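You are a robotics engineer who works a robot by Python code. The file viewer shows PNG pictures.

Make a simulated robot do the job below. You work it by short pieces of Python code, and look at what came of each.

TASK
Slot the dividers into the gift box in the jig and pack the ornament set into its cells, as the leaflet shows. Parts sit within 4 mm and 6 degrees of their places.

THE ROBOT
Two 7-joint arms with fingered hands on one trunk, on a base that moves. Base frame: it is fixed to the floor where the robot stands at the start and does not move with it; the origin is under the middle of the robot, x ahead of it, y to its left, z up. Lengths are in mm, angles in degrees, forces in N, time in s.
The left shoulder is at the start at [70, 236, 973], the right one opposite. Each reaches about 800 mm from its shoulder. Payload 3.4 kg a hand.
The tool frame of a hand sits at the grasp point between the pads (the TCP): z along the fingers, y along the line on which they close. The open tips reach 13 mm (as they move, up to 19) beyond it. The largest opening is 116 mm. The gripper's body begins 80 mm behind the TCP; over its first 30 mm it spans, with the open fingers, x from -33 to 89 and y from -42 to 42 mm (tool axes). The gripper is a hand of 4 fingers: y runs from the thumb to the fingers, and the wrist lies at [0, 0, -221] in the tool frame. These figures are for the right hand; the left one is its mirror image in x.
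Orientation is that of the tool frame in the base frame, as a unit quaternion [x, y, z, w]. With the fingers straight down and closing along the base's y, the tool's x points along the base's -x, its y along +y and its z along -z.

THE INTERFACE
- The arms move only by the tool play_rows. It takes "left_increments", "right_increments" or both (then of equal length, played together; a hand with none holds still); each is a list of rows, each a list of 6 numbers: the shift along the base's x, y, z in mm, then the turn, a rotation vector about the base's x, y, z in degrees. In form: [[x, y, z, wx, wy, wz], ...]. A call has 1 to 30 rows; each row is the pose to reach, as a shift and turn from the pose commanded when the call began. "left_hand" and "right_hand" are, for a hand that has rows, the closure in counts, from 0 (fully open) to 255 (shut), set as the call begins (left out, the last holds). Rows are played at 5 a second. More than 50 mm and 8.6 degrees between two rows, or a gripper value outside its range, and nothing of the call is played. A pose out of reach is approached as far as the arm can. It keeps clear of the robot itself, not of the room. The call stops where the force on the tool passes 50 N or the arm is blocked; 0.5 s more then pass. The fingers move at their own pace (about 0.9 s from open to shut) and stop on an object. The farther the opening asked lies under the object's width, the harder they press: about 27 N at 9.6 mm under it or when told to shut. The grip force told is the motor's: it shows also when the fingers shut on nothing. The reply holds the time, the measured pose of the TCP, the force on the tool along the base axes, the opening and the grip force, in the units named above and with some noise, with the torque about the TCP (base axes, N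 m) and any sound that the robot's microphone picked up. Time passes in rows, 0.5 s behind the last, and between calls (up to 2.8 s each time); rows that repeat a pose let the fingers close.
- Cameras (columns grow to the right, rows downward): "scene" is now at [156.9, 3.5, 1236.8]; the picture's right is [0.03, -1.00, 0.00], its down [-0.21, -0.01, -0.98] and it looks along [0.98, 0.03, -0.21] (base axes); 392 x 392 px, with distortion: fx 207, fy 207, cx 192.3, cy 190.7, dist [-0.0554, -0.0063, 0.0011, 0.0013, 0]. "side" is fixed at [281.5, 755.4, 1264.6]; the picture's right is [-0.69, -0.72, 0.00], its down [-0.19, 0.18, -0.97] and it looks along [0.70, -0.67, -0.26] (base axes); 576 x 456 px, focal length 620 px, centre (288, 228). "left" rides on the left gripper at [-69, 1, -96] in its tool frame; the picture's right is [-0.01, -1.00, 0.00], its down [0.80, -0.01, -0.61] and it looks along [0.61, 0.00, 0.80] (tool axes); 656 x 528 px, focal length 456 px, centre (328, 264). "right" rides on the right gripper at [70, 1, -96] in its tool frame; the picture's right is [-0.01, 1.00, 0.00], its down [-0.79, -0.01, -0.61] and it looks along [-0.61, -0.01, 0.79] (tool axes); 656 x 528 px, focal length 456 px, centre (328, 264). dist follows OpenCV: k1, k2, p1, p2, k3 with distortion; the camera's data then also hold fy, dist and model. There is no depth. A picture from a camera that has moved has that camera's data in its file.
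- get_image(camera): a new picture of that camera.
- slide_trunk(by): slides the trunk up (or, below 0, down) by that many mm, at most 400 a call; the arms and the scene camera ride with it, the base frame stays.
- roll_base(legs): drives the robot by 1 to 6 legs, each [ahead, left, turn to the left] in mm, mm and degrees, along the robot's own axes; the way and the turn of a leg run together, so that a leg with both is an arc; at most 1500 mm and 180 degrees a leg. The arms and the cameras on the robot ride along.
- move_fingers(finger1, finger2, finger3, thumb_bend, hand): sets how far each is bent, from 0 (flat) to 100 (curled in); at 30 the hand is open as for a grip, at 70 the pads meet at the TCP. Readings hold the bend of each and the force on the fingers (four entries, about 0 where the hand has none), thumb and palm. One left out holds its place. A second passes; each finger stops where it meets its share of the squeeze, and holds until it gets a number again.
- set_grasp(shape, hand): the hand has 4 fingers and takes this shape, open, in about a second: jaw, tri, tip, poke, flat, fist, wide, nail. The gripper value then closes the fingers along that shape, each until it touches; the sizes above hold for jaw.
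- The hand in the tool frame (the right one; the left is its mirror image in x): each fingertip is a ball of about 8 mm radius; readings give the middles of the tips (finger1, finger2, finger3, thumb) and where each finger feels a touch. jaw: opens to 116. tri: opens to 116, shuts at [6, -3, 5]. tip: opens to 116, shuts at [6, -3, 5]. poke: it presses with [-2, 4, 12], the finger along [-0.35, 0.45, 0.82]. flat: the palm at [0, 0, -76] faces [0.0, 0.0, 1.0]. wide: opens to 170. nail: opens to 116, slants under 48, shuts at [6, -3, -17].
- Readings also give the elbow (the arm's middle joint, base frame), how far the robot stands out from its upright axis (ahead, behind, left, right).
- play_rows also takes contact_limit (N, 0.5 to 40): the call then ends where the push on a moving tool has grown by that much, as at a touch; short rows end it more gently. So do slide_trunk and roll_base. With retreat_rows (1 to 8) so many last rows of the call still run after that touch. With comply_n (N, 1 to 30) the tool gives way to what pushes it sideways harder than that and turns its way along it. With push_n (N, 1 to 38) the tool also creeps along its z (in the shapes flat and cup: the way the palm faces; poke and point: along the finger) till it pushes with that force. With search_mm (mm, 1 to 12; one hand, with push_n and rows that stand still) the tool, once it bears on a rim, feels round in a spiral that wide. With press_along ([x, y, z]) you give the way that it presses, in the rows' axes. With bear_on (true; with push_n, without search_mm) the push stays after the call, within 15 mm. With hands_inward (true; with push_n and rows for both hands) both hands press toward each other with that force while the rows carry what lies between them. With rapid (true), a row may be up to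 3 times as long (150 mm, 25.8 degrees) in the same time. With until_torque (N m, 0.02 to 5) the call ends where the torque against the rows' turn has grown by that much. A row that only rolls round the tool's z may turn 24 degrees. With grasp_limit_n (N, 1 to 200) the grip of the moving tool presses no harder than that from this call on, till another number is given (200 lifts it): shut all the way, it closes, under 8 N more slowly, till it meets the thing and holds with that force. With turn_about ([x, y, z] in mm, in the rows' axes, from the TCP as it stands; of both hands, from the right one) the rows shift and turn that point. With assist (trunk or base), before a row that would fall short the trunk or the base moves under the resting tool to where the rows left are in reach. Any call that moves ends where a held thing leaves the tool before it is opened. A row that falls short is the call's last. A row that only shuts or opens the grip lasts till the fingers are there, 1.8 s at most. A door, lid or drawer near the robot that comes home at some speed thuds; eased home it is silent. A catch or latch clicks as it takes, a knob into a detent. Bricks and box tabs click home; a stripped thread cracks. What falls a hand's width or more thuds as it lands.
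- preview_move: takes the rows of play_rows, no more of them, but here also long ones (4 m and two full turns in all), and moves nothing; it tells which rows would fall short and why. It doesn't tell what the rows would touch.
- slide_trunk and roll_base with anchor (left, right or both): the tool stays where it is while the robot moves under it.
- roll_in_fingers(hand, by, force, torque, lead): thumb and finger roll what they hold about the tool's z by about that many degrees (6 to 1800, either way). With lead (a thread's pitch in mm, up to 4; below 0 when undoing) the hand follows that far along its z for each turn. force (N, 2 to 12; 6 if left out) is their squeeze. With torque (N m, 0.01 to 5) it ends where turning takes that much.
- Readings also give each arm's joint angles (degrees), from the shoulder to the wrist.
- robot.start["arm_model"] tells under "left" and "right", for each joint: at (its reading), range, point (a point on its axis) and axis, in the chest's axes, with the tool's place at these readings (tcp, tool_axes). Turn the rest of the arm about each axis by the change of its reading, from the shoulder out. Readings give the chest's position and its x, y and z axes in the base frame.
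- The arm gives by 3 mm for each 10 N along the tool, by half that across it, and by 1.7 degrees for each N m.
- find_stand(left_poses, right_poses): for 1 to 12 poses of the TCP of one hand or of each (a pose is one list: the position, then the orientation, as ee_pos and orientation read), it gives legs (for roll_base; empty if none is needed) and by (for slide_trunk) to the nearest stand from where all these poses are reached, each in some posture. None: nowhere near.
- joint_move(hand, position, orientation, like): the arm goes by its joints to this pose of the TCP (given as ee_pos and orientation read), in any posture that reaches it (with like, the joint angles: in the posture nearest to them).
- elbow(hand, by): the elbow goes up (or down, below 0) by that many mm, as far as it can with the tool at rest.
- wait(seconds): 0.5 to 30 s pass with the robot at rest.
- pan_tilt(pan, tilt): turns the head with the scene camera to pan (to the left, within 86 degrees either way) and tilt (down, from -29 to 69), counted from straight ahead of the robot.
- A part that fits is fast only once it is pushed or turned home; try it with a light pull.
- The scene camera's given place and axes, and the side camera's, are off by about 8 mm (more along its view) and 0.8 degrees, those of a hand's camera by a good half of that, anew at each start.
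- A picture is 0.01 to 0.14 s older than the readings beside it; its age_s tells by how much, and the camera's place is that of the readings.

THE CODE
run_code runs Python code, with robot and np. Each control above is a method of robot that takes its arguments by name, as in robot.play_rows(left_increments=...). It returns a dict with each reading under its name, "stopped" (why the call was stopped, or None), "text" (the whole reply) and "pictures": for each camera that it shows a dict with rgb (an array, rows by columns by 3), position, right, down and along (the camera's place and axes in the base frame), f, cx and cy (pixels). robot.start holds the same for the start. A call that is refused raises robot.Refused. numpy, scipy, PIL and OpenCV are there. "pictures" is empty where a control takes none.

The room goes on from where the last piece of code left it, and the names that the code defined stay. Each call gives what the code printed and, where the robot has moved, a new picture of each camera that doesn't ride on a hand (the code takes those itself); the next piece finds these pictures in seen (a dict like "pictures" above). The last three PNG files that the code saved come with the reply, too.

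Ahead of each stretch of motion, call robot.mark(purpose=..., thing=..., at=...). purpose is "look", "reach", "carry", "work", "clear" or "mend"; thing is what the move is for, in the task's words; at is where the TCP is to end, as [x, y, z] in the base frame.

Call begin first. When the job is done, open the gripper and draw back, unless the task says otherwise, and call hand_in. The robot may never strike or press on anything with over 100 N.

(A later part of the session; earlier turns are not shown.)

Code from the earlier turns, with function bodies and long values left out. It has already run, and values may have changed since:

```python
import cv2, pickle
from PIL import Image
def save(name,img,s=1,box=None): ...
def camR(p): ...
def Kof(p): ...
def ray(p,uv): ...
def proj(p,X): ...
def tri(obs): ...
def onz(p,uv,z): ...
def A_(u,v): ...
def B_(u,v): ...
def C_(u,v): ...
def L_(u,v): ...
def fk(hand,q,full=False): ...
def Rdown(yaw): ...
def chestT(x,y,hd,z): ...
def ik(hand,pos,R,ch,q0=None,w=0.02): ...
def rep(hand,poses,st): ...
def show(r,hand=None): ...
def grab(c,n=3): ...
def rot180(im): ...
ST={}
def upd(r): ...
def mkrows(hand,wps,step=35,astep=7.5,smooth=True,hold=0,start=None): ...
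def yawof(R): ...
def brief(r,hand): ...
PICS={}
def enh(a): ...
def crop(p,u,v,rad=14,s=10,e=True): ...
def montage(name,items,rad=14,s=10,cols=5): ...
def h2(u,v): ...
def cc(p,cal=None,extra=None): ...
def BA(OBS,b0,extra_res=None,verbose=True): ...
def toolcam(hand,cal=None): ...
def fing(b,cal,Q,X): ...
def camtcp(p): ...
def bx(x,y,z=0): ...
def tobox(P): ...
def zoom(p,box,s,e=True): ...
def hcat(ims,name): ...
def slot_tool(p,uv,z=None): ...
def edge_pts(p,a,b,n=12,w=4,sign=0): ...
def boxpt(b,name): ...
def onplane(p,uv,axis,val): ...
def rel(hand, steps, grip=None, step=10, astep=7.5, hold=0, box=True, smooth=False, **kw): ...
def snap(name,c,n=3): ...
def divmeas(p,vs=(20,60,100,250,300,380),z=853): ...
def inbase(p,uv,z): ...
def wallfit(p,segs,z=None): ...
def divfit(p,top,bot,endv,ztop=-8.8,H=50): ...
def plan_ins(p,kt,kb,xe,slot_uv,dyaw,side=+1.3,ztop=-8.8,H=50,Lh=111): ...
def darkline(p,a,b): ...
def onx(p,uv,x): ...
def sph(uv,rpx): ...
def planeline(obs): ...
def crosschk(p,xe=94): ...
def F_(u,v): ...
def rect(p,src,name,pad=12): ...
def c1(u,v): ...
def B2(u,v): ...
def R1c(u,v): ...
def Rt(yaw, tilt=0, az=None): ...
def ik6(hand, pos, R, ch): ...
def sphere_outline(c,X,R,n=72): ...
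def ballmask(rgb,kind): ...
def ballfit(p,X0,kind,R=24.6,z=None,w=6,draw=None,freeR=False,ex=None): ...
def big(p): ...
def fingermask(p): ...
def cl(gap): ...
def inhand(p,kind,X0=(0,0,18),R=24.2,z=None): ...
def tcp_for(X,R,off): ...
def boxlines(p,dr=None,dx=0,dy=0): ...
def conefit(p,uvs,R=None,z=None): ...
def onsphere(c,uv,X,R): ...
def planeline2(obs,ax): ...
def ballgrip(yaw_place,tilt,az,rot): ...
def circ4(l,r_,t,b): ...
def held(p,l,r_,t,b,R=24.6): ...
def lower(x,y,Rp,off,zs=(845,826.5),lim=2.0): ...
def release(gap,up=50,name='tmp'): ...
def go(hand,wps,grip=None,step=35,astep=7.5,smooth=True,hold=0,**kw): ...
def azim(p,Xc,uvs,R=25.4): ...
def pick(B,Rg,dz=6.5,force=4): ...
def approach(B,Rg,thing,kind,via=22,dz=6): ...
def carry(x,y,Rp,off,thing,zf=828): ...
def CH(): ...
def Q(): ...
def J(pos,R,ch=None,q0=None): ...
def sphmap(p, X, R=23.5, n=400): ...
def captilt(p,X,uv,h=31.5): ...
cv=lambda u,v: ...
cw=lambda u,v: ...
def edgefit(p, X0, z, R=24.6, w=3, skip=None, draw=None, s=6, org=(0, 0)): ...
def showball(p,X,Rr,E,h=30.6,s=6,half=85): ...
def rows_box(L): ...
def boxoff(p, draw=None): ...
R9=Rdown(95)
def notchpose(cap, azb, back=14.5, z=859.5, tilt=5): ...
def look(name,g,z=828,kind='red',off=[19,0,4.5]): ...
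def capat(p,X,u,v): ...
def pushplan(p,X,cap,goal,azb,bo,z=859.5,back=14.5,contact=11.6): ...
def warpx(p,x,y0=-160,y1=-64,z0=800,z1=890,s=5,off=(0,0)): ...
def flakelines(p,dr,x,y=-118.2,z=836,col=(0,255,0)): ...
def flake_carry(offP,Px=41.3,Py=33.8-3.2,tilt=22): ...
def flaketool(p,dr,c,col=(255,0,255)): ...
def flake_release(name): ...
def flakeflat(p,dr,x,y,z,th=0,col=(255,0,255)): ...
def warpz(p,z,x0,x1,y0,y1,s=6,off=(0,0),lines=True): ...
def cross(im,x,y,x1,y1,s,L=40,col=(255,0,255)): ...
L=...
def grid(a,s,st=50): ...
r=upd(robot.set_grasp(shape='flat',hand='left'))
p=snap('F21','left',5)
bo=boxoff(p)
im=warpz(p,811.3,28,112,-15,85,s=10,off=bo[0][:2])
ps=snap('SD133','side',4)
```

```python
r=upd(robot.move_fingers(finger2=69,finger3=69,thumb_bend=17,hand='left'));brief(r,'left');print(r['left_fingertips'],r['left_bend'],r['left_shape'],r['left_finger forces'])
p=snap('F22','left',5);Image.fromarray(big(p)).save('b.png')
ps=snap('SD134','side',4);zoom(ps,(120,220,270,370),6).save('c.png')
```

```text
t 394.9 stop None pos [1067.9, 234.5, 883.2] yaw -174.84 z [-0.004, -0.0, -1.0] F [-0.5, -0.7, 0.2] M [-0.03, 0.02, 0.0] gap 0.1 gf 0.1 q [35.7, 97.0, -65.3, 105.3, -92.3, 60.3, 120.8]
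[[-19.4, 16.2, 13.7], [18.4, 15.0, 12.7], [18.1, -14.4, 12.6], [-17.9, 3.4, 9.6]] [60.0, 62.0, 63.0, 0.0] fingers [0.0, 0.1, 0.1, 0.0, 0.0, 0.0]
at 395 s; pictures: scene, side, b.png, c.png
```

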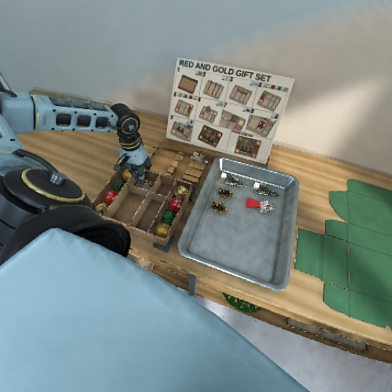

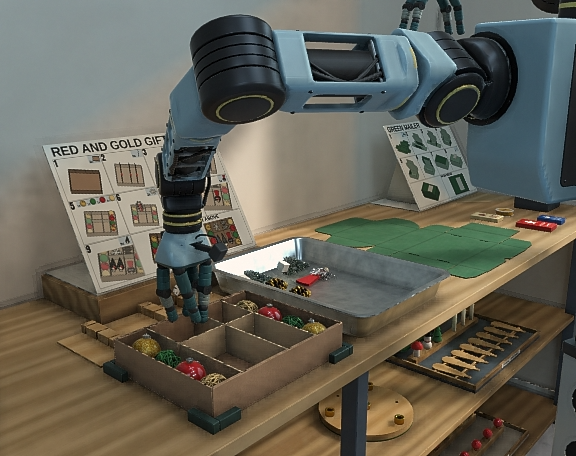

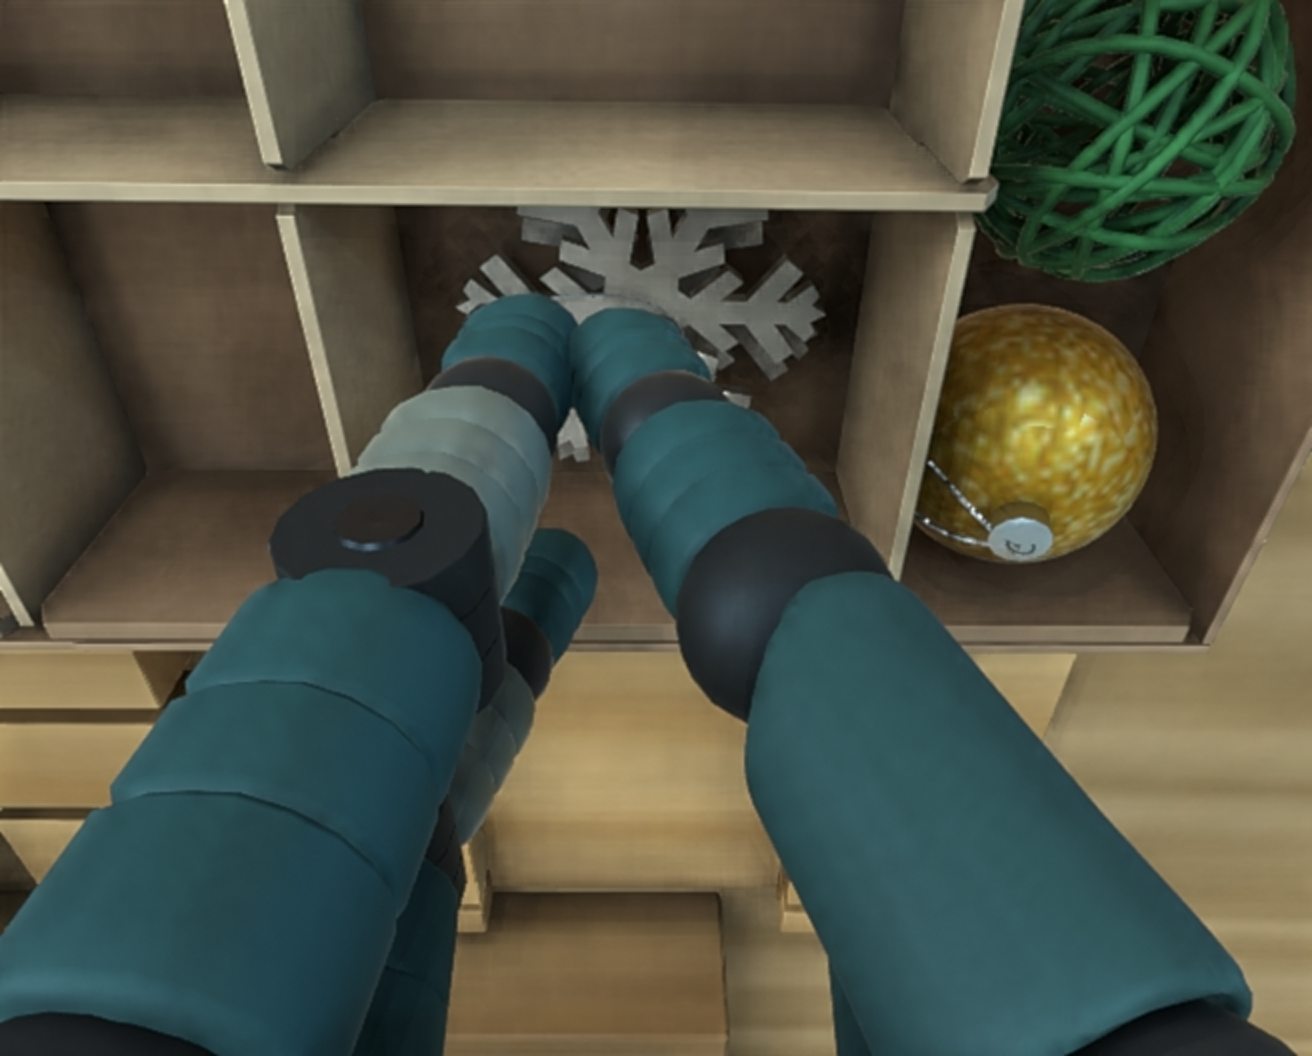

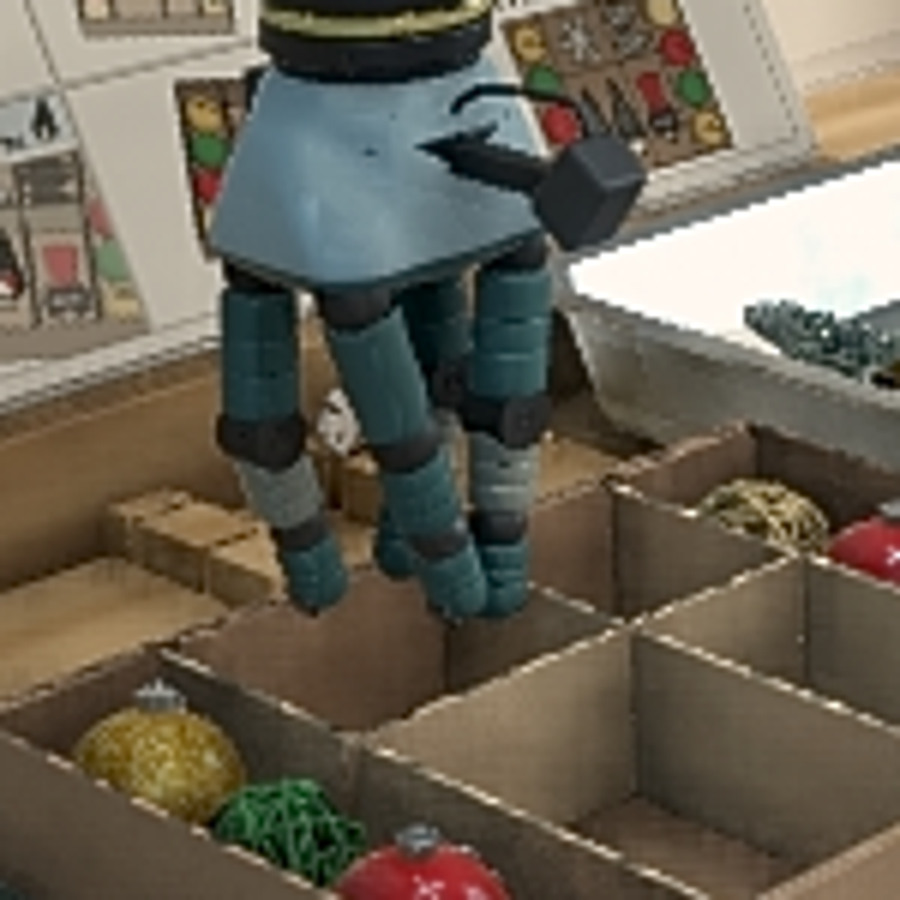

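```python
print(r['text'])
p=snap('F23','left',2);Image.fromarray(big(p)).save('b.png')
print({k:v for k,v in robot.start.items() if k not in('pictures','arm_model','text')}.keys())
```

```text
clock: 394.9
left_ee_pos: [1067.9, 234.5, 883.2]
left_orientation: [0.999, 0.045, -0.002, 0.0]
left_force: [-0.5, -0.7, 0.2]
left_mean force: [0.18, 0.26, 0.09]
left_moment: [-0.03, 0.02, 0.0]
left_finger_gap: 0.1
left_gripper_force: 0.1
left_shape: fingers
left_bend: [60.0, 62.0, 63.0, 0.0]
left_finger forces: [0.0, 0.1, 0.1, 0.0, 0.0, 0.0]
left_fingertips: [[-19.4, 16.2, 13.7], [18.4, 15.0, 12.7], [18.1, -14.4, 12.6], [-17.9, 3.4, 9.6]]
left_joint angles: [35.7, 97.0, -65.3, 105.3, -92.3, 60.3, 120.8]
left_elbow: [817.3, 317.6, 1255.4]
right_ee_pos: [1096.9, -450.2, 1336.6]
right_orientation: [0.132, 0.991, -0.001, -0.001]
right_force: [0.8, 0.5, -0.9]
right_mean force: [0.05, -0.11, -0.13]
right_moment: [0.0, -0.02, 0.0]
right_finger_gap: 115.8
right_gripper_force: 0.0
right_shape: jaw
right_bend: [30.0, 30.0, 30.0, 30.0]
right_finger forces: [0.1, 0.0, 0.0, 0.0, 0.0, 0.1]
right_fingertips: [[19.0, 65.4, 4.8], [-19.5, 65.7, 5.0], [-18.5, -66.0, 4.5], [19.1, -65.7, 4.7]]
right_joint angles: [130.4, 6.7, -115.6, 29.9, -52.8, 115.2, 112.4]
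right_elbow: [822.6, -461.4, 1412.2]
trunk travel left (down, up): [-752.0, 188.0]
robot x, y, heading: [609.7, -155.4, -15.3]
stands out: [594.0, 263.0, 570.0, 313.0]
chest position: [615.4, -152.3, 1245.2]
chest axes: [[0.9653, -0.2611, -0.0023], [0.2611, 0.9653, -0.0014], [0.0026, 0.0008, 1.0]]
head pan, tilt: [42.0, 55.0]
dict_keys(['stopped', 'clock', 'left_ee_pos', 'left_orientation', 'left_force', 'left_moment', 'left_finger_gap', 'left_gripper_force', 'left_shape', 'left_bend', 'left_finger forces', 'left_fingertips', 'left_joint angles', 'left_elbow', 'right_ee_pos', 'right_orientation', 'right_force', 'right_moment', 'right_finger_gap', 'right_gripper_force', 'right_shape', 'right_bend', 'right_finger forces', 'right_fingertips', 'right_joint angles', 'right_elbow', 'trunk travel left (down, up)', 'robot x, y, heading', 'stands out', 'chest position', 'chest axes', 'head pan, tilt'])
at 395 s; pictures: b.png
```

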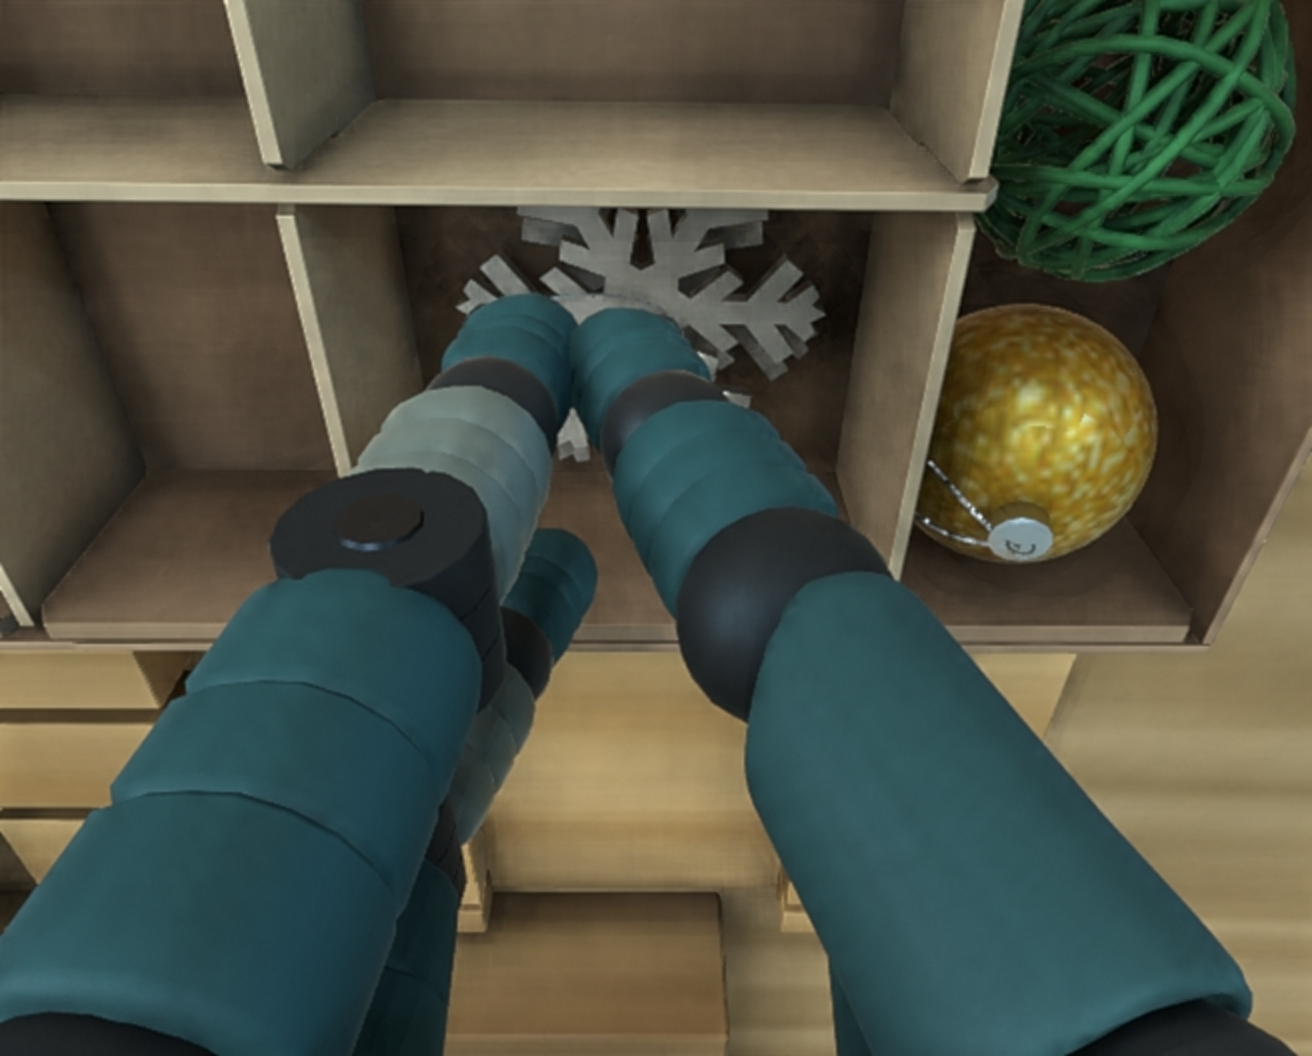

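```python
r=upd(robot.move_fingers(finger1=14,finger2=14,finger3=14,thumb_bend=20,hand='left'));brief(r,'left');print(r['left_fingertips'],r['left_bend'],r['left_shape'],r['left_finger forces'])
p=snap('F23','left',5);Image.fromarray(big(p)).save('b.png')
ps=snap('SD135','side',4);zoom(ps,(120,220,270,370),6).save('c.png')
```

```text
t 396.4 stop None pos [1067.9, 234.5, 883.2] yaw -174.84 z [-0.004, -0.0, -1.0] F [0.8, 0.4, 1.2] M [-0.01, 0.0, 0.0] gap 11.6 gf 0.1 q [35.7, 97.0, -65.3, 105.3, -92.3, 60.3, 120.8]
[[-19.0, 21.2, 13.8], [18.5, 28.7, 14.7], [19.0, -27.5, 14.2], [-18.1, -5.9, 11.6]] [58.0, 53.0, 54.0, 16.0] fingers [0.0, 0.0, 0.0, 0.0, 0.0, 0.0]
at 396 s; pictures: scene, side, b.png, c.png
```

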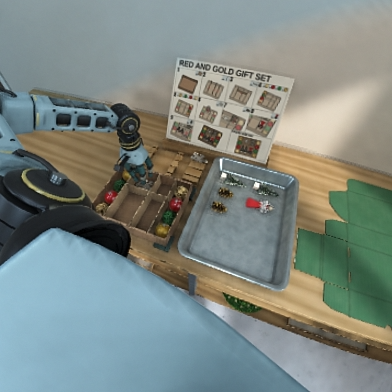

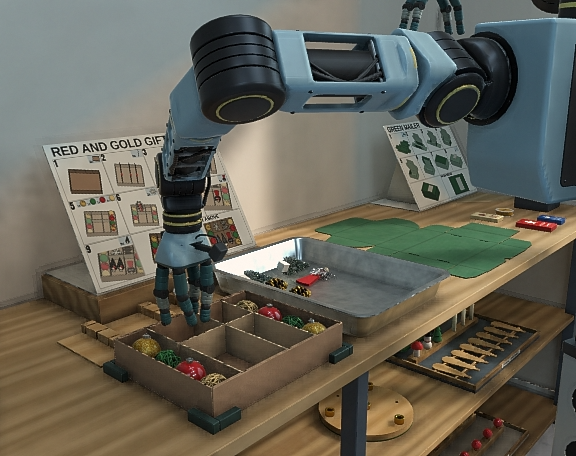

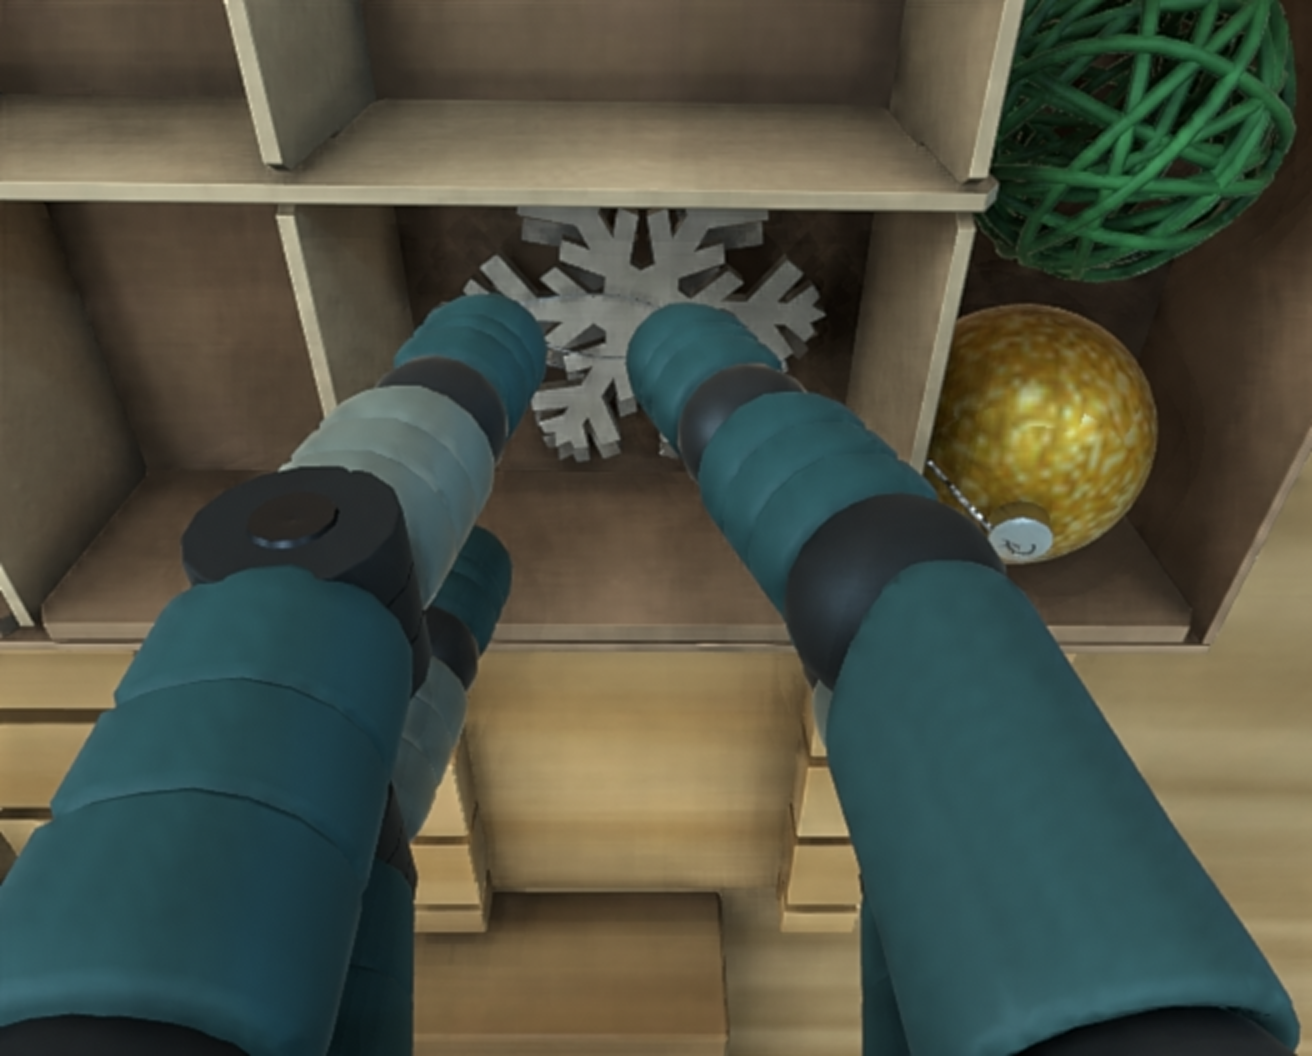

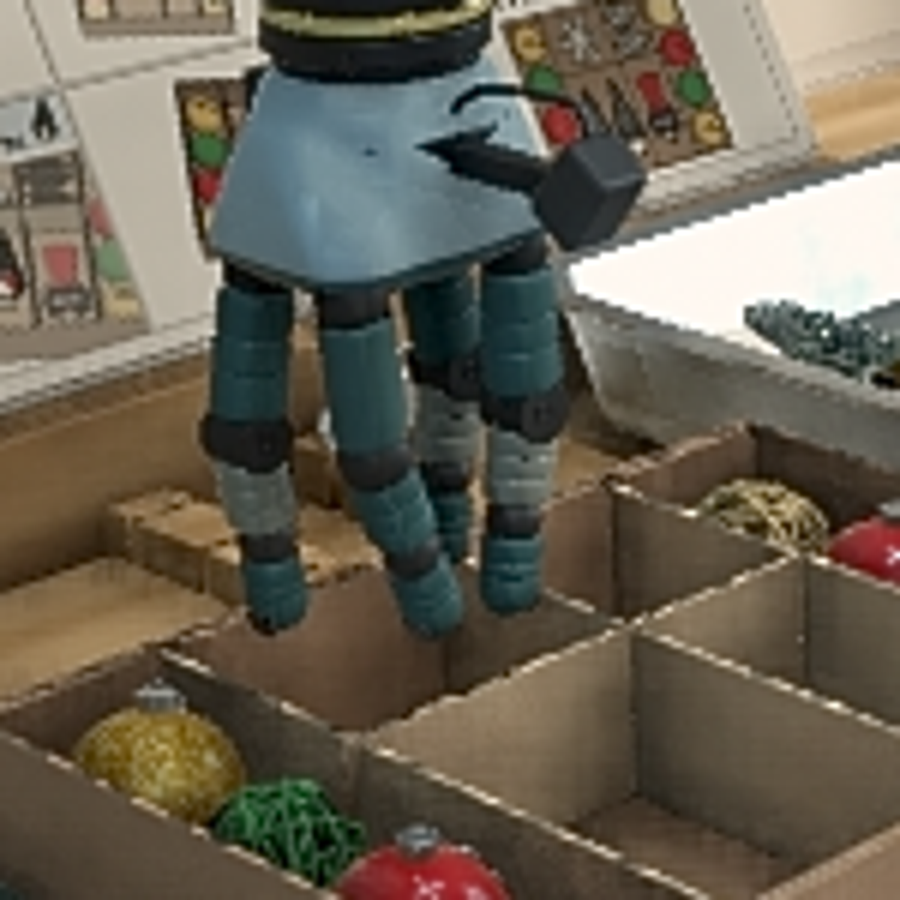

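```python
r=upd(robot.move_fingers(finger1=16,finger2=16,finger3=16,thumb_bend=22,hand='left'));brief(r,'left');print(r['left_fingertips'],r['left_bend'],r['left_shape'],r['left_finger forces'])
p=snap('F24','left',5);Image.fromarray(big(p)).save('b.png')
ps=snap('SD136','side',4);zoom(ps,(120,220,270,370),6).save('c.png')
```

```text
t 397.9 stop None pos [1067.9, 234.5, 883.2] yaw -174.84 z [-0.004, -0.0, -1.0] F [-0.2, -0.3, -0.1] M [-0.01, 0.01, 0.03] gap 35.2 gf 0.1 q [35.7, 97.0, -65.3, 105.3, -92.3, 60.3, 120.8]
[[-19.2, 27.1, 14.0], [19.3, 40.8, 13.9], [19.3, -38.8, 13.9], [-17.1, -23.5, 13.9]] [54.0, 45.0, 47.0, 24.0] fingers [0.0, 0.0, 0.0, 0.0, 0.0, 0.0]
at 398 s; pictures: scene, side, b.png, c.png
```

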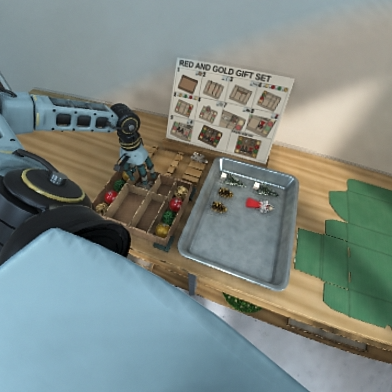

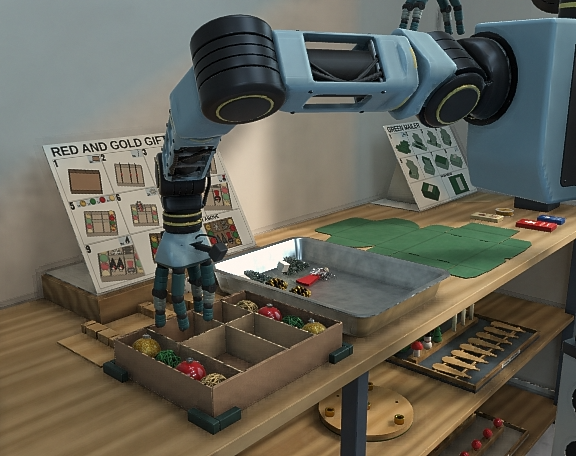

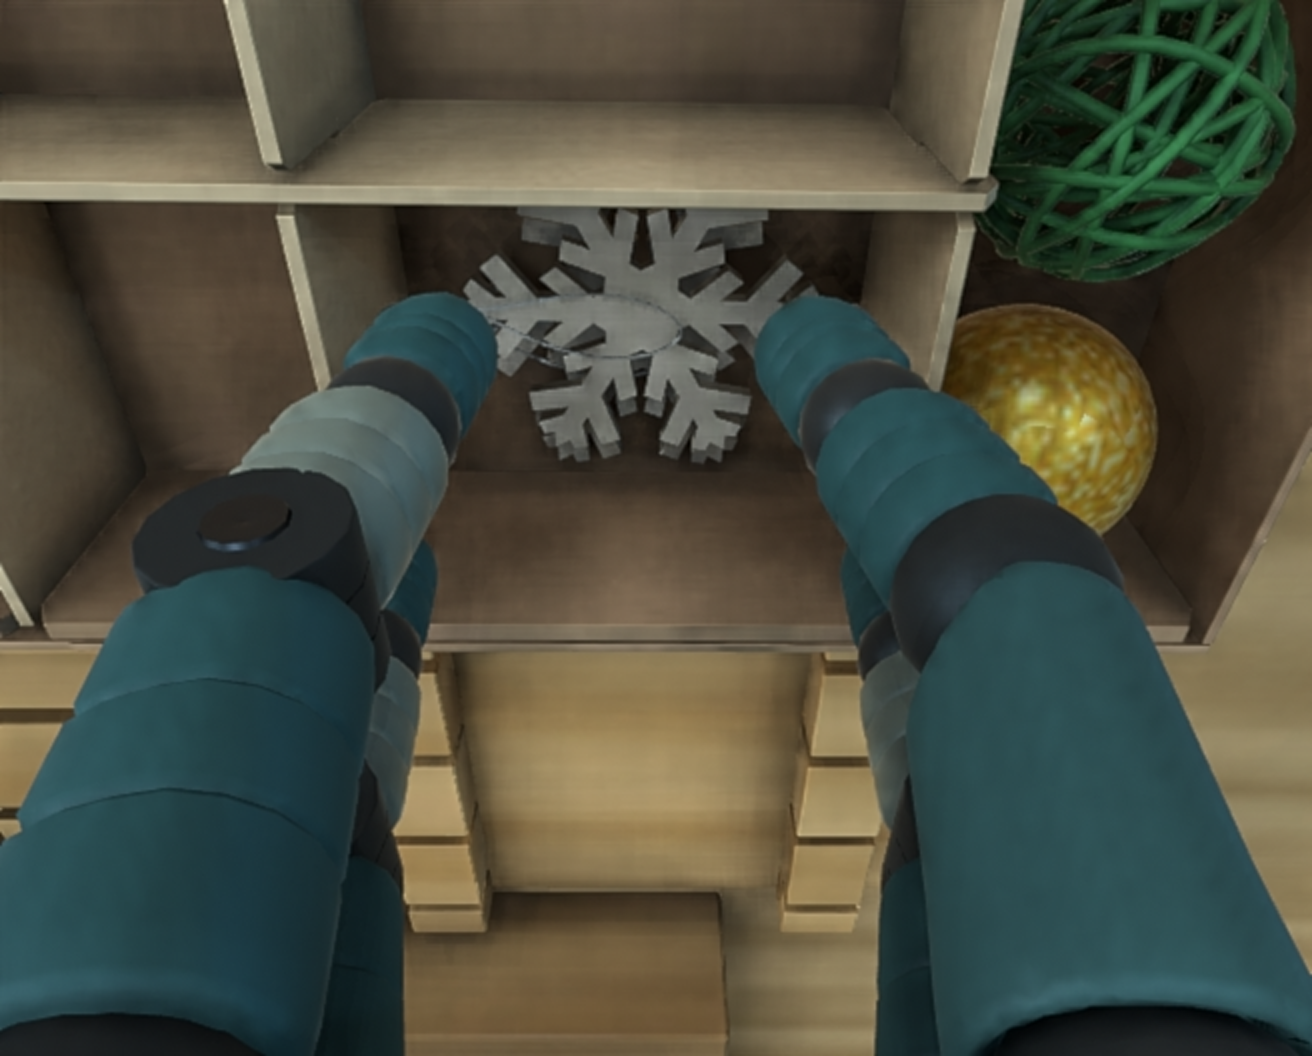

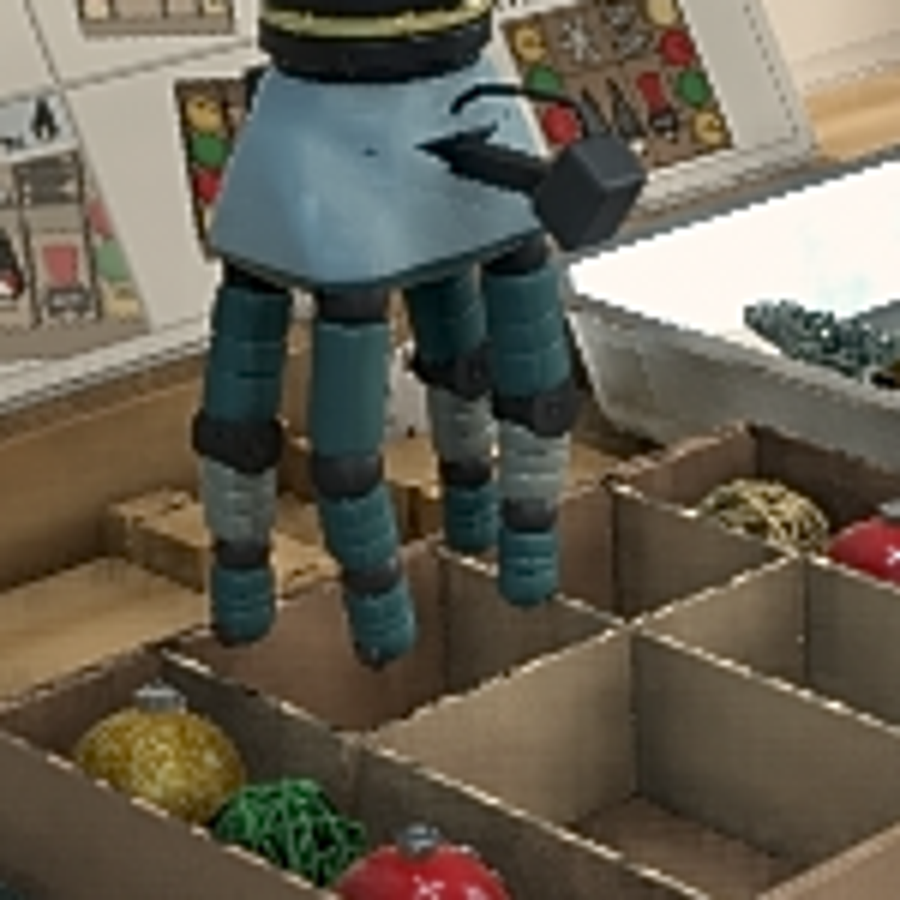

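```python
r=rel('left',[(1.2,-1.0,0)],grasp_limit_n=40)
print(r['left_fingertips'],r['left_bend'],r['left_shape'])
r=upd(robot.move_fingers(finger1=12.5,finger2=12.5,finger3=12.5,thumb_bend=20.4,hand='left'));brief(r,'left');print(r['left_fingertips'],r['left_bend'],r['left_shape'],r['left_finger forces'])
p=snap('F25','left',5);Image.fromarray(big(p)).save('b.png')
```

```text
t 398.8 stop None pos [1070.5, 232.8, 884.3] yaw -174.84 z [-0.004, -0.0, -1.0] F [0.0, -0.2, -1.5] M [0.01, -0.02, -0.02] gap 108.6 gf 0.0 q [35.8, 96.6, -65.1, 105.2, -92.5, 60.6, 120.9]
    ["left joints allow a turn about the tool's z of: [290.0, -50.0]"]
   box [ 67.1  33.1 884.3]
[[-18.6, 52.1, 10.5], [19.4, 60.8, 7.8], [18.6, -61.0, 8.4], [-17.6, -71.0, 2.1]] [38.0, 33.0, 33.0, 13.0] fingers
t 399.7 stop None pos [1070.4, 232.8, 884.3] yaw -174.84 z [-0.004, -0.0, -1.0] F [-0.1, 0.3, 0.9] M [0.03, 0.0, -0.01] gap 141.5 gf 0.0 q [35.8, 96.6, -65.1, 105.2, -92.5, 60.6, 120.9]
[[-19.1, 82.0, -2.9], [19.6, 82.0, -4.1], [18.9, -82.8, -4.3], [-17.2, -74.9, -0.5]] [13.0, 12.0, 12.0, 26.0] fingers [0.0, 0.0, 0.0, 0.0, 0.0, 0.1]
at 400 s; pictures: scene, side, b.png
```

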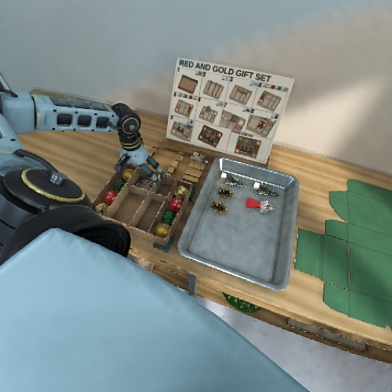

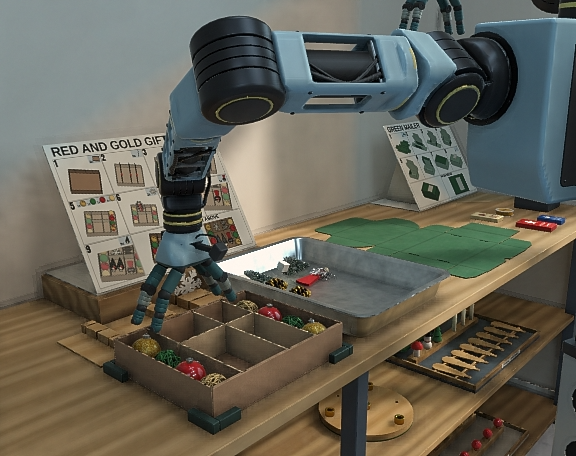

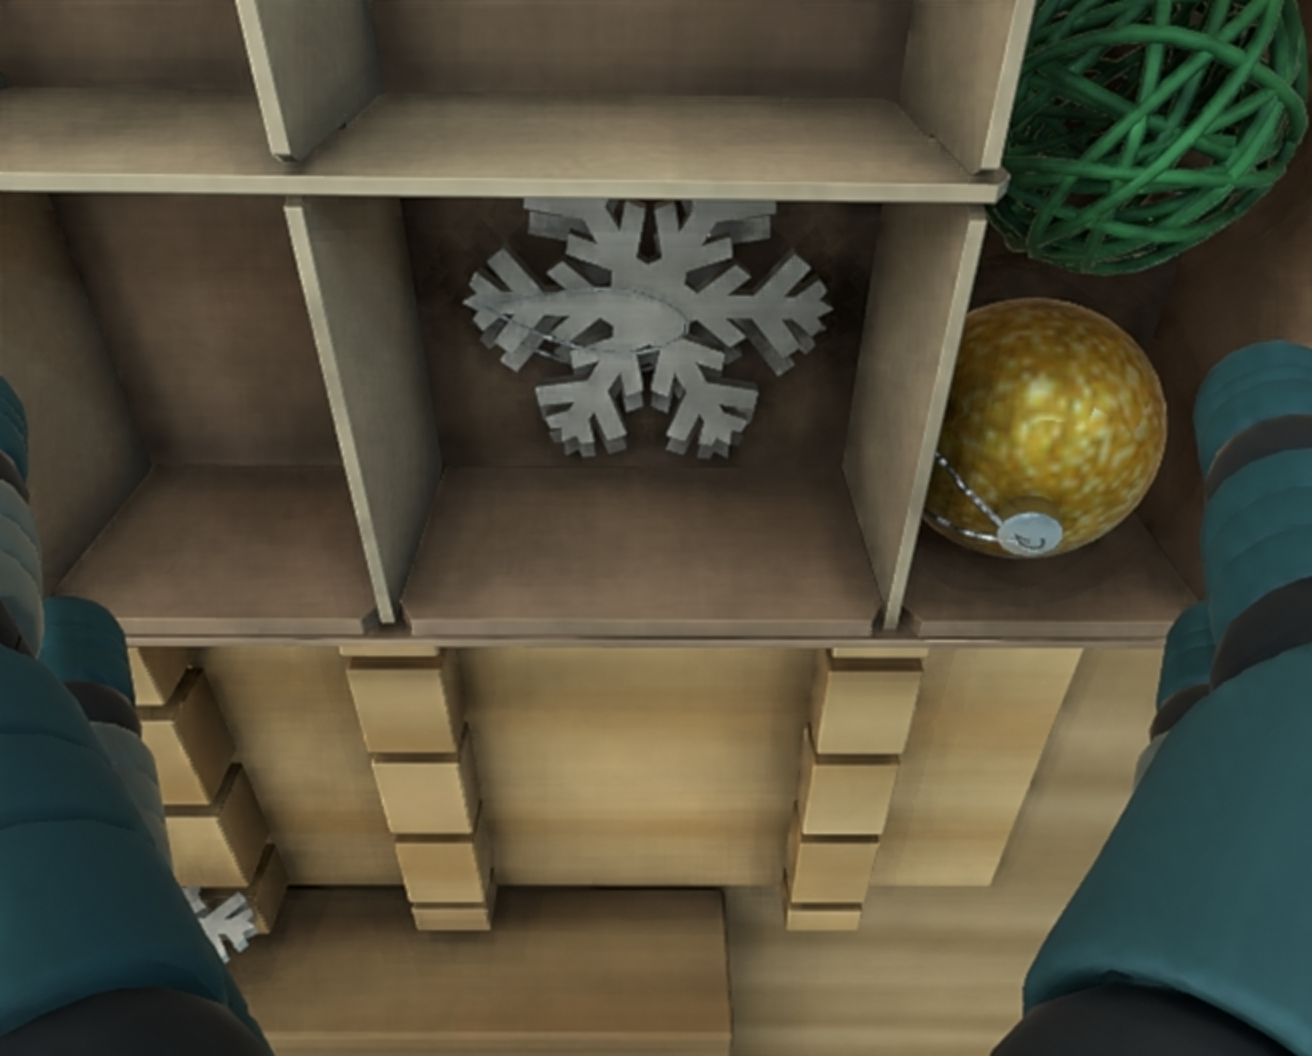

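```python
robot.mark(purpose='mend',thing='snowflake',at=list(bx(0,33,824.5)))
r=upd(robot.set_grasp(shape='jaw',hand='left'));print(r['left_fingertips'])
T=bx(0,33.0,876)
r=go('left',[(bx(30,33,884),Rdown(135),30),(T,R9,20)],astep=8.4)
p=snap('F26','left',5);bo=boxoff(p);print(bo);print(tobox(ST['left'][0]))
im=warpz(p,811.3,28,112,-15,85,s=10,off=bo[0][:2]);cross(im,70.4,33.8,112,85,10);Image.fromarray(enh(im)).save('a.png');Image.fromarray(big(p)).save('b.png')
```

```text
[[-18.7, 67.2, 4.1], [19.1, 66.4, 4.6], [19.2, -66.5, 4.7], [-18.4, -65.9, 5.7]]
t 403.6 stop None pos [1004.2, 227.5, 875.3] yaw 94.78 z [0.001, 0.001, -1.0] F [-0.2, 0.4, -0.3] M [0.0, 0.04, -0.02] gap 116.1 gf 0.0 q [31.7, 107.2, -71.0, 118.9, -95.4, 49.8, 36.6]
    ["left joints allow a turn about the tool's z of: [200.0, -130.0]"]
(array([ 0.4, -2.4, -0. ]), 73, 24)
[  0.5  33.7 875.3]
at 404 s; pictures: scene, side, a.png, b.png
```

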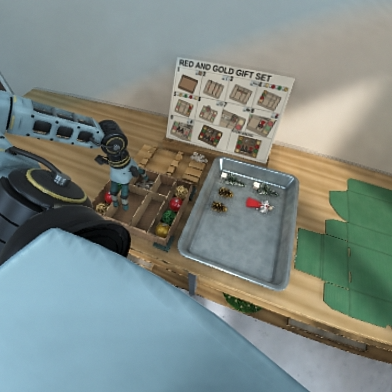

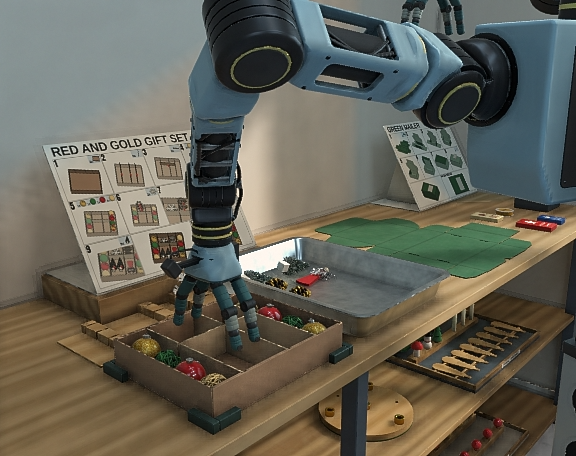

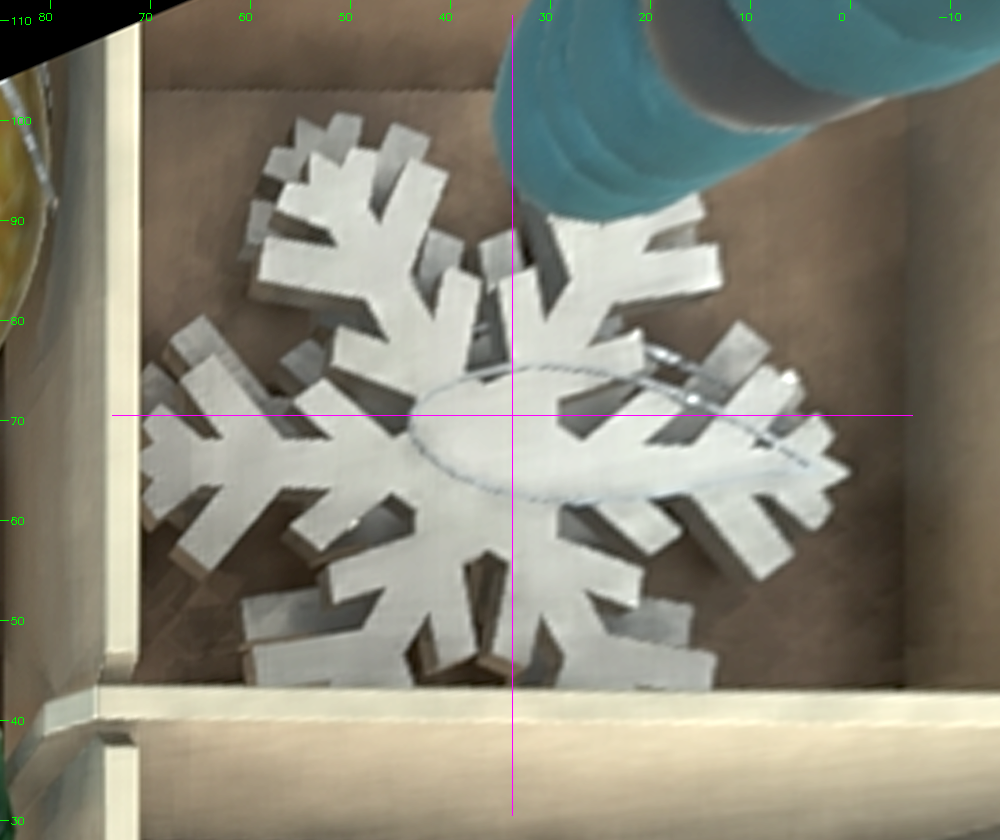

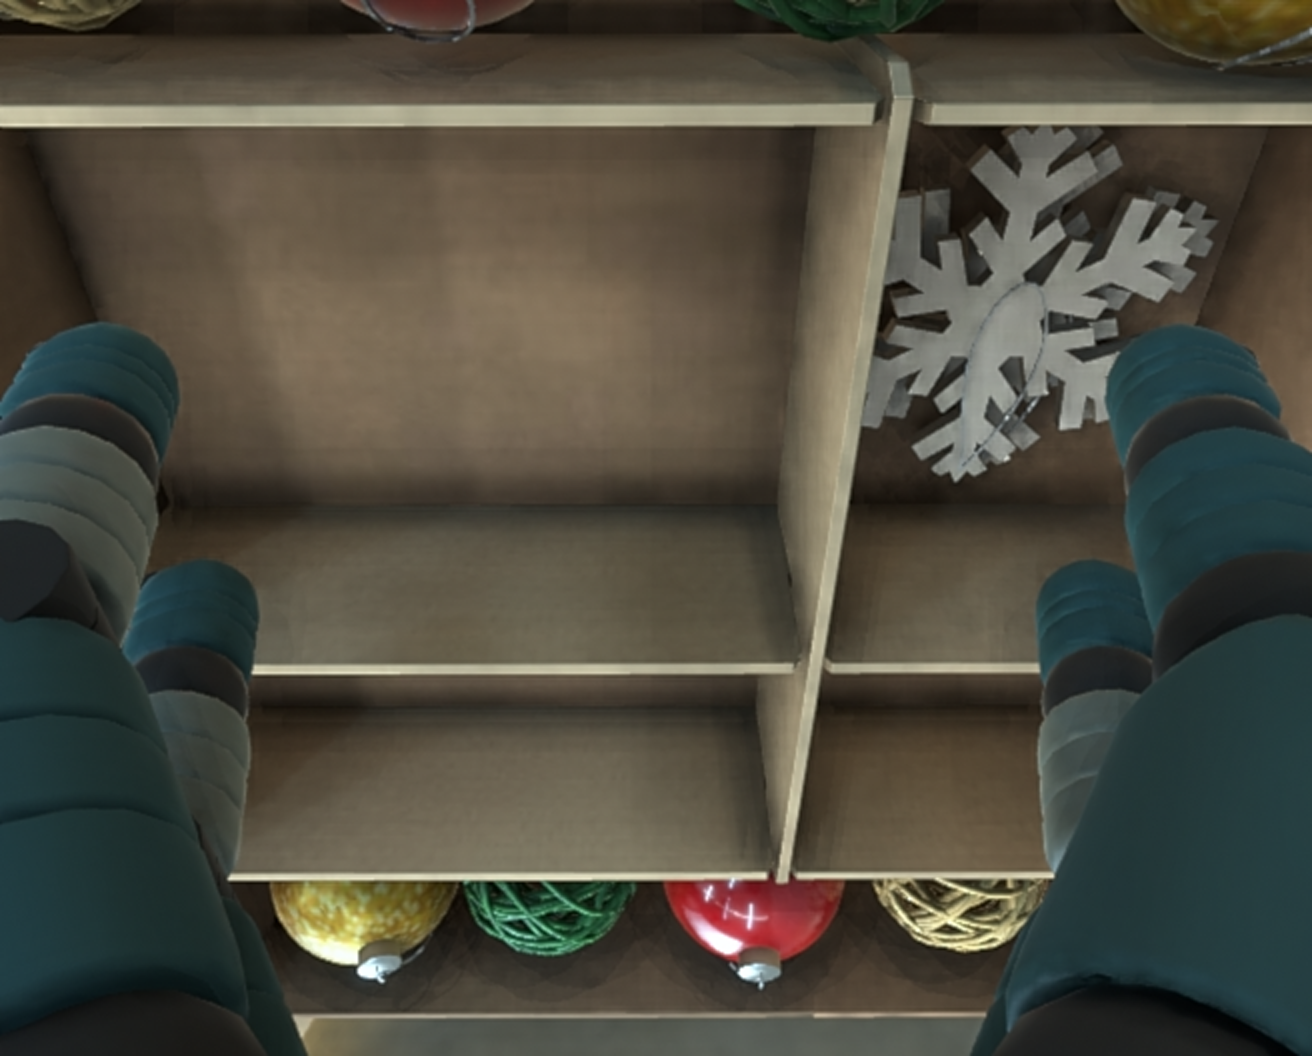

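```python
r=rel('left',[(-0.8,-0.3,-15),(-0.8,-0.3,-35),(-0.8,-0.3,-46),(-0.8,-0.3,-48.5),(-0.8,-0.3,-49.5),(-0.8,-0.3,-50.3),(-0.8,-0.3,-51.0),(-0.8,-0.3,-51.7),(-0.8,-0.3,-52.4),(-0.8,-0.3,-53.1)],step=10,contact_limit=1.5)
print(r['left_finger forces'],r['left_touch'])
p=snap('F27','left',6);bo=boxoff(p);print(bo);print(tobox(ST['left'][0]))
im=warpz(p,811.3,28,112,-15,85,s=10,off=bo[0][:2]);cross(im,70.4,33.8,112,85,10);Image.fromarray(enh(im)).save('a.png');Image.fromarray(big(p)).save('b.png')
```

```text
t 406.1 stop None pos [1003.0, 225.6, 824.2] yaw 94.78 z [0.001, 0.001, -1.0] F [-0.7, 0.3, 0.4] M [-0.02, -0.01, -0.04] gap 116.1 gf 0.0 q [28.2, 99.7, -73.7, 113.0, -101.4, 45.2, 39.6]
    ["left joints allow a turn about the tool's z of: [210.0, -130.0]"]
   box [ -0.7  31.8 824.2]
Traceback (most recent call last):
  File "code220", line 2, in <module>
    print(r['left_finger forces'],r['left_touch'])
                                  ~^^^^^^^^^^^^^^
KeyError: 'left_touch'
at 406 s; pictures: scene, side
```

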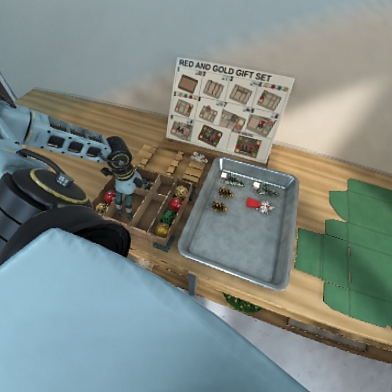

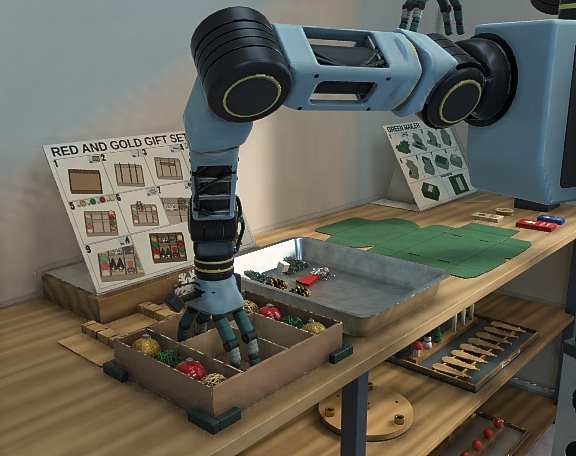

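```python
r=rel('left',[(0,0.5,-0.6),(0,0.5,-1.2),(0,0.5,-1.8),(0,0.5,-2.4)],step=10,contact_limit=1.5)
print(r['left_finger forces'],r.get('left_touch'))
p=snap('F27','left',6);bo=boxoff(p);print(bo);print(tobox(ST['left'][0]))
im=warpz(p,811.3,28,112,-15,85,s=10,off=bo[0][:2]);cross(im,70.4,33.8,112,85,10);Image.fromarray(enh(im)).save('a.png');Image.fromarray(big(p)).save('b.png')
```

```text
t 407.2 stop stopped in row 1 (left hand): the force on the tool changed by as much as was asked; the commanded pose now lies on the row's line, as far along as the tool got pos [1004.0, 226.3, 823.6] yaw 94.78 z [0.004, 0.002, -1.0] F [-0.4, 0.1, 1.5] M [0.01, -0.05, 0.01] gap 116.1 gf 0.2 q [28.1, 99.6, -73.8, 112.9, -101.8, 44.9, 39.8]
    ["left joints allow a turn about the tool's z of: [210.0, -130.0]", "stopped in row 1 (left hand): the force on the tool changed by as much as was asked; the commanded pose now lies on the row's line, as far along as the tool got"]
   box [  0.3  32.4 823.6]
[0.0, 0.0, 0.6, 0.1, 0.6, 0.1] [None, None, [18.8, -66.2, 12.6], [-17.7, -66.9, 11.8]]
(array([ 0.8, -2.6, -0.2]), 29, 20)
[ -0.2  32.  823.3]
at 407 s; pictures: scene, side, a.png, b.png
```

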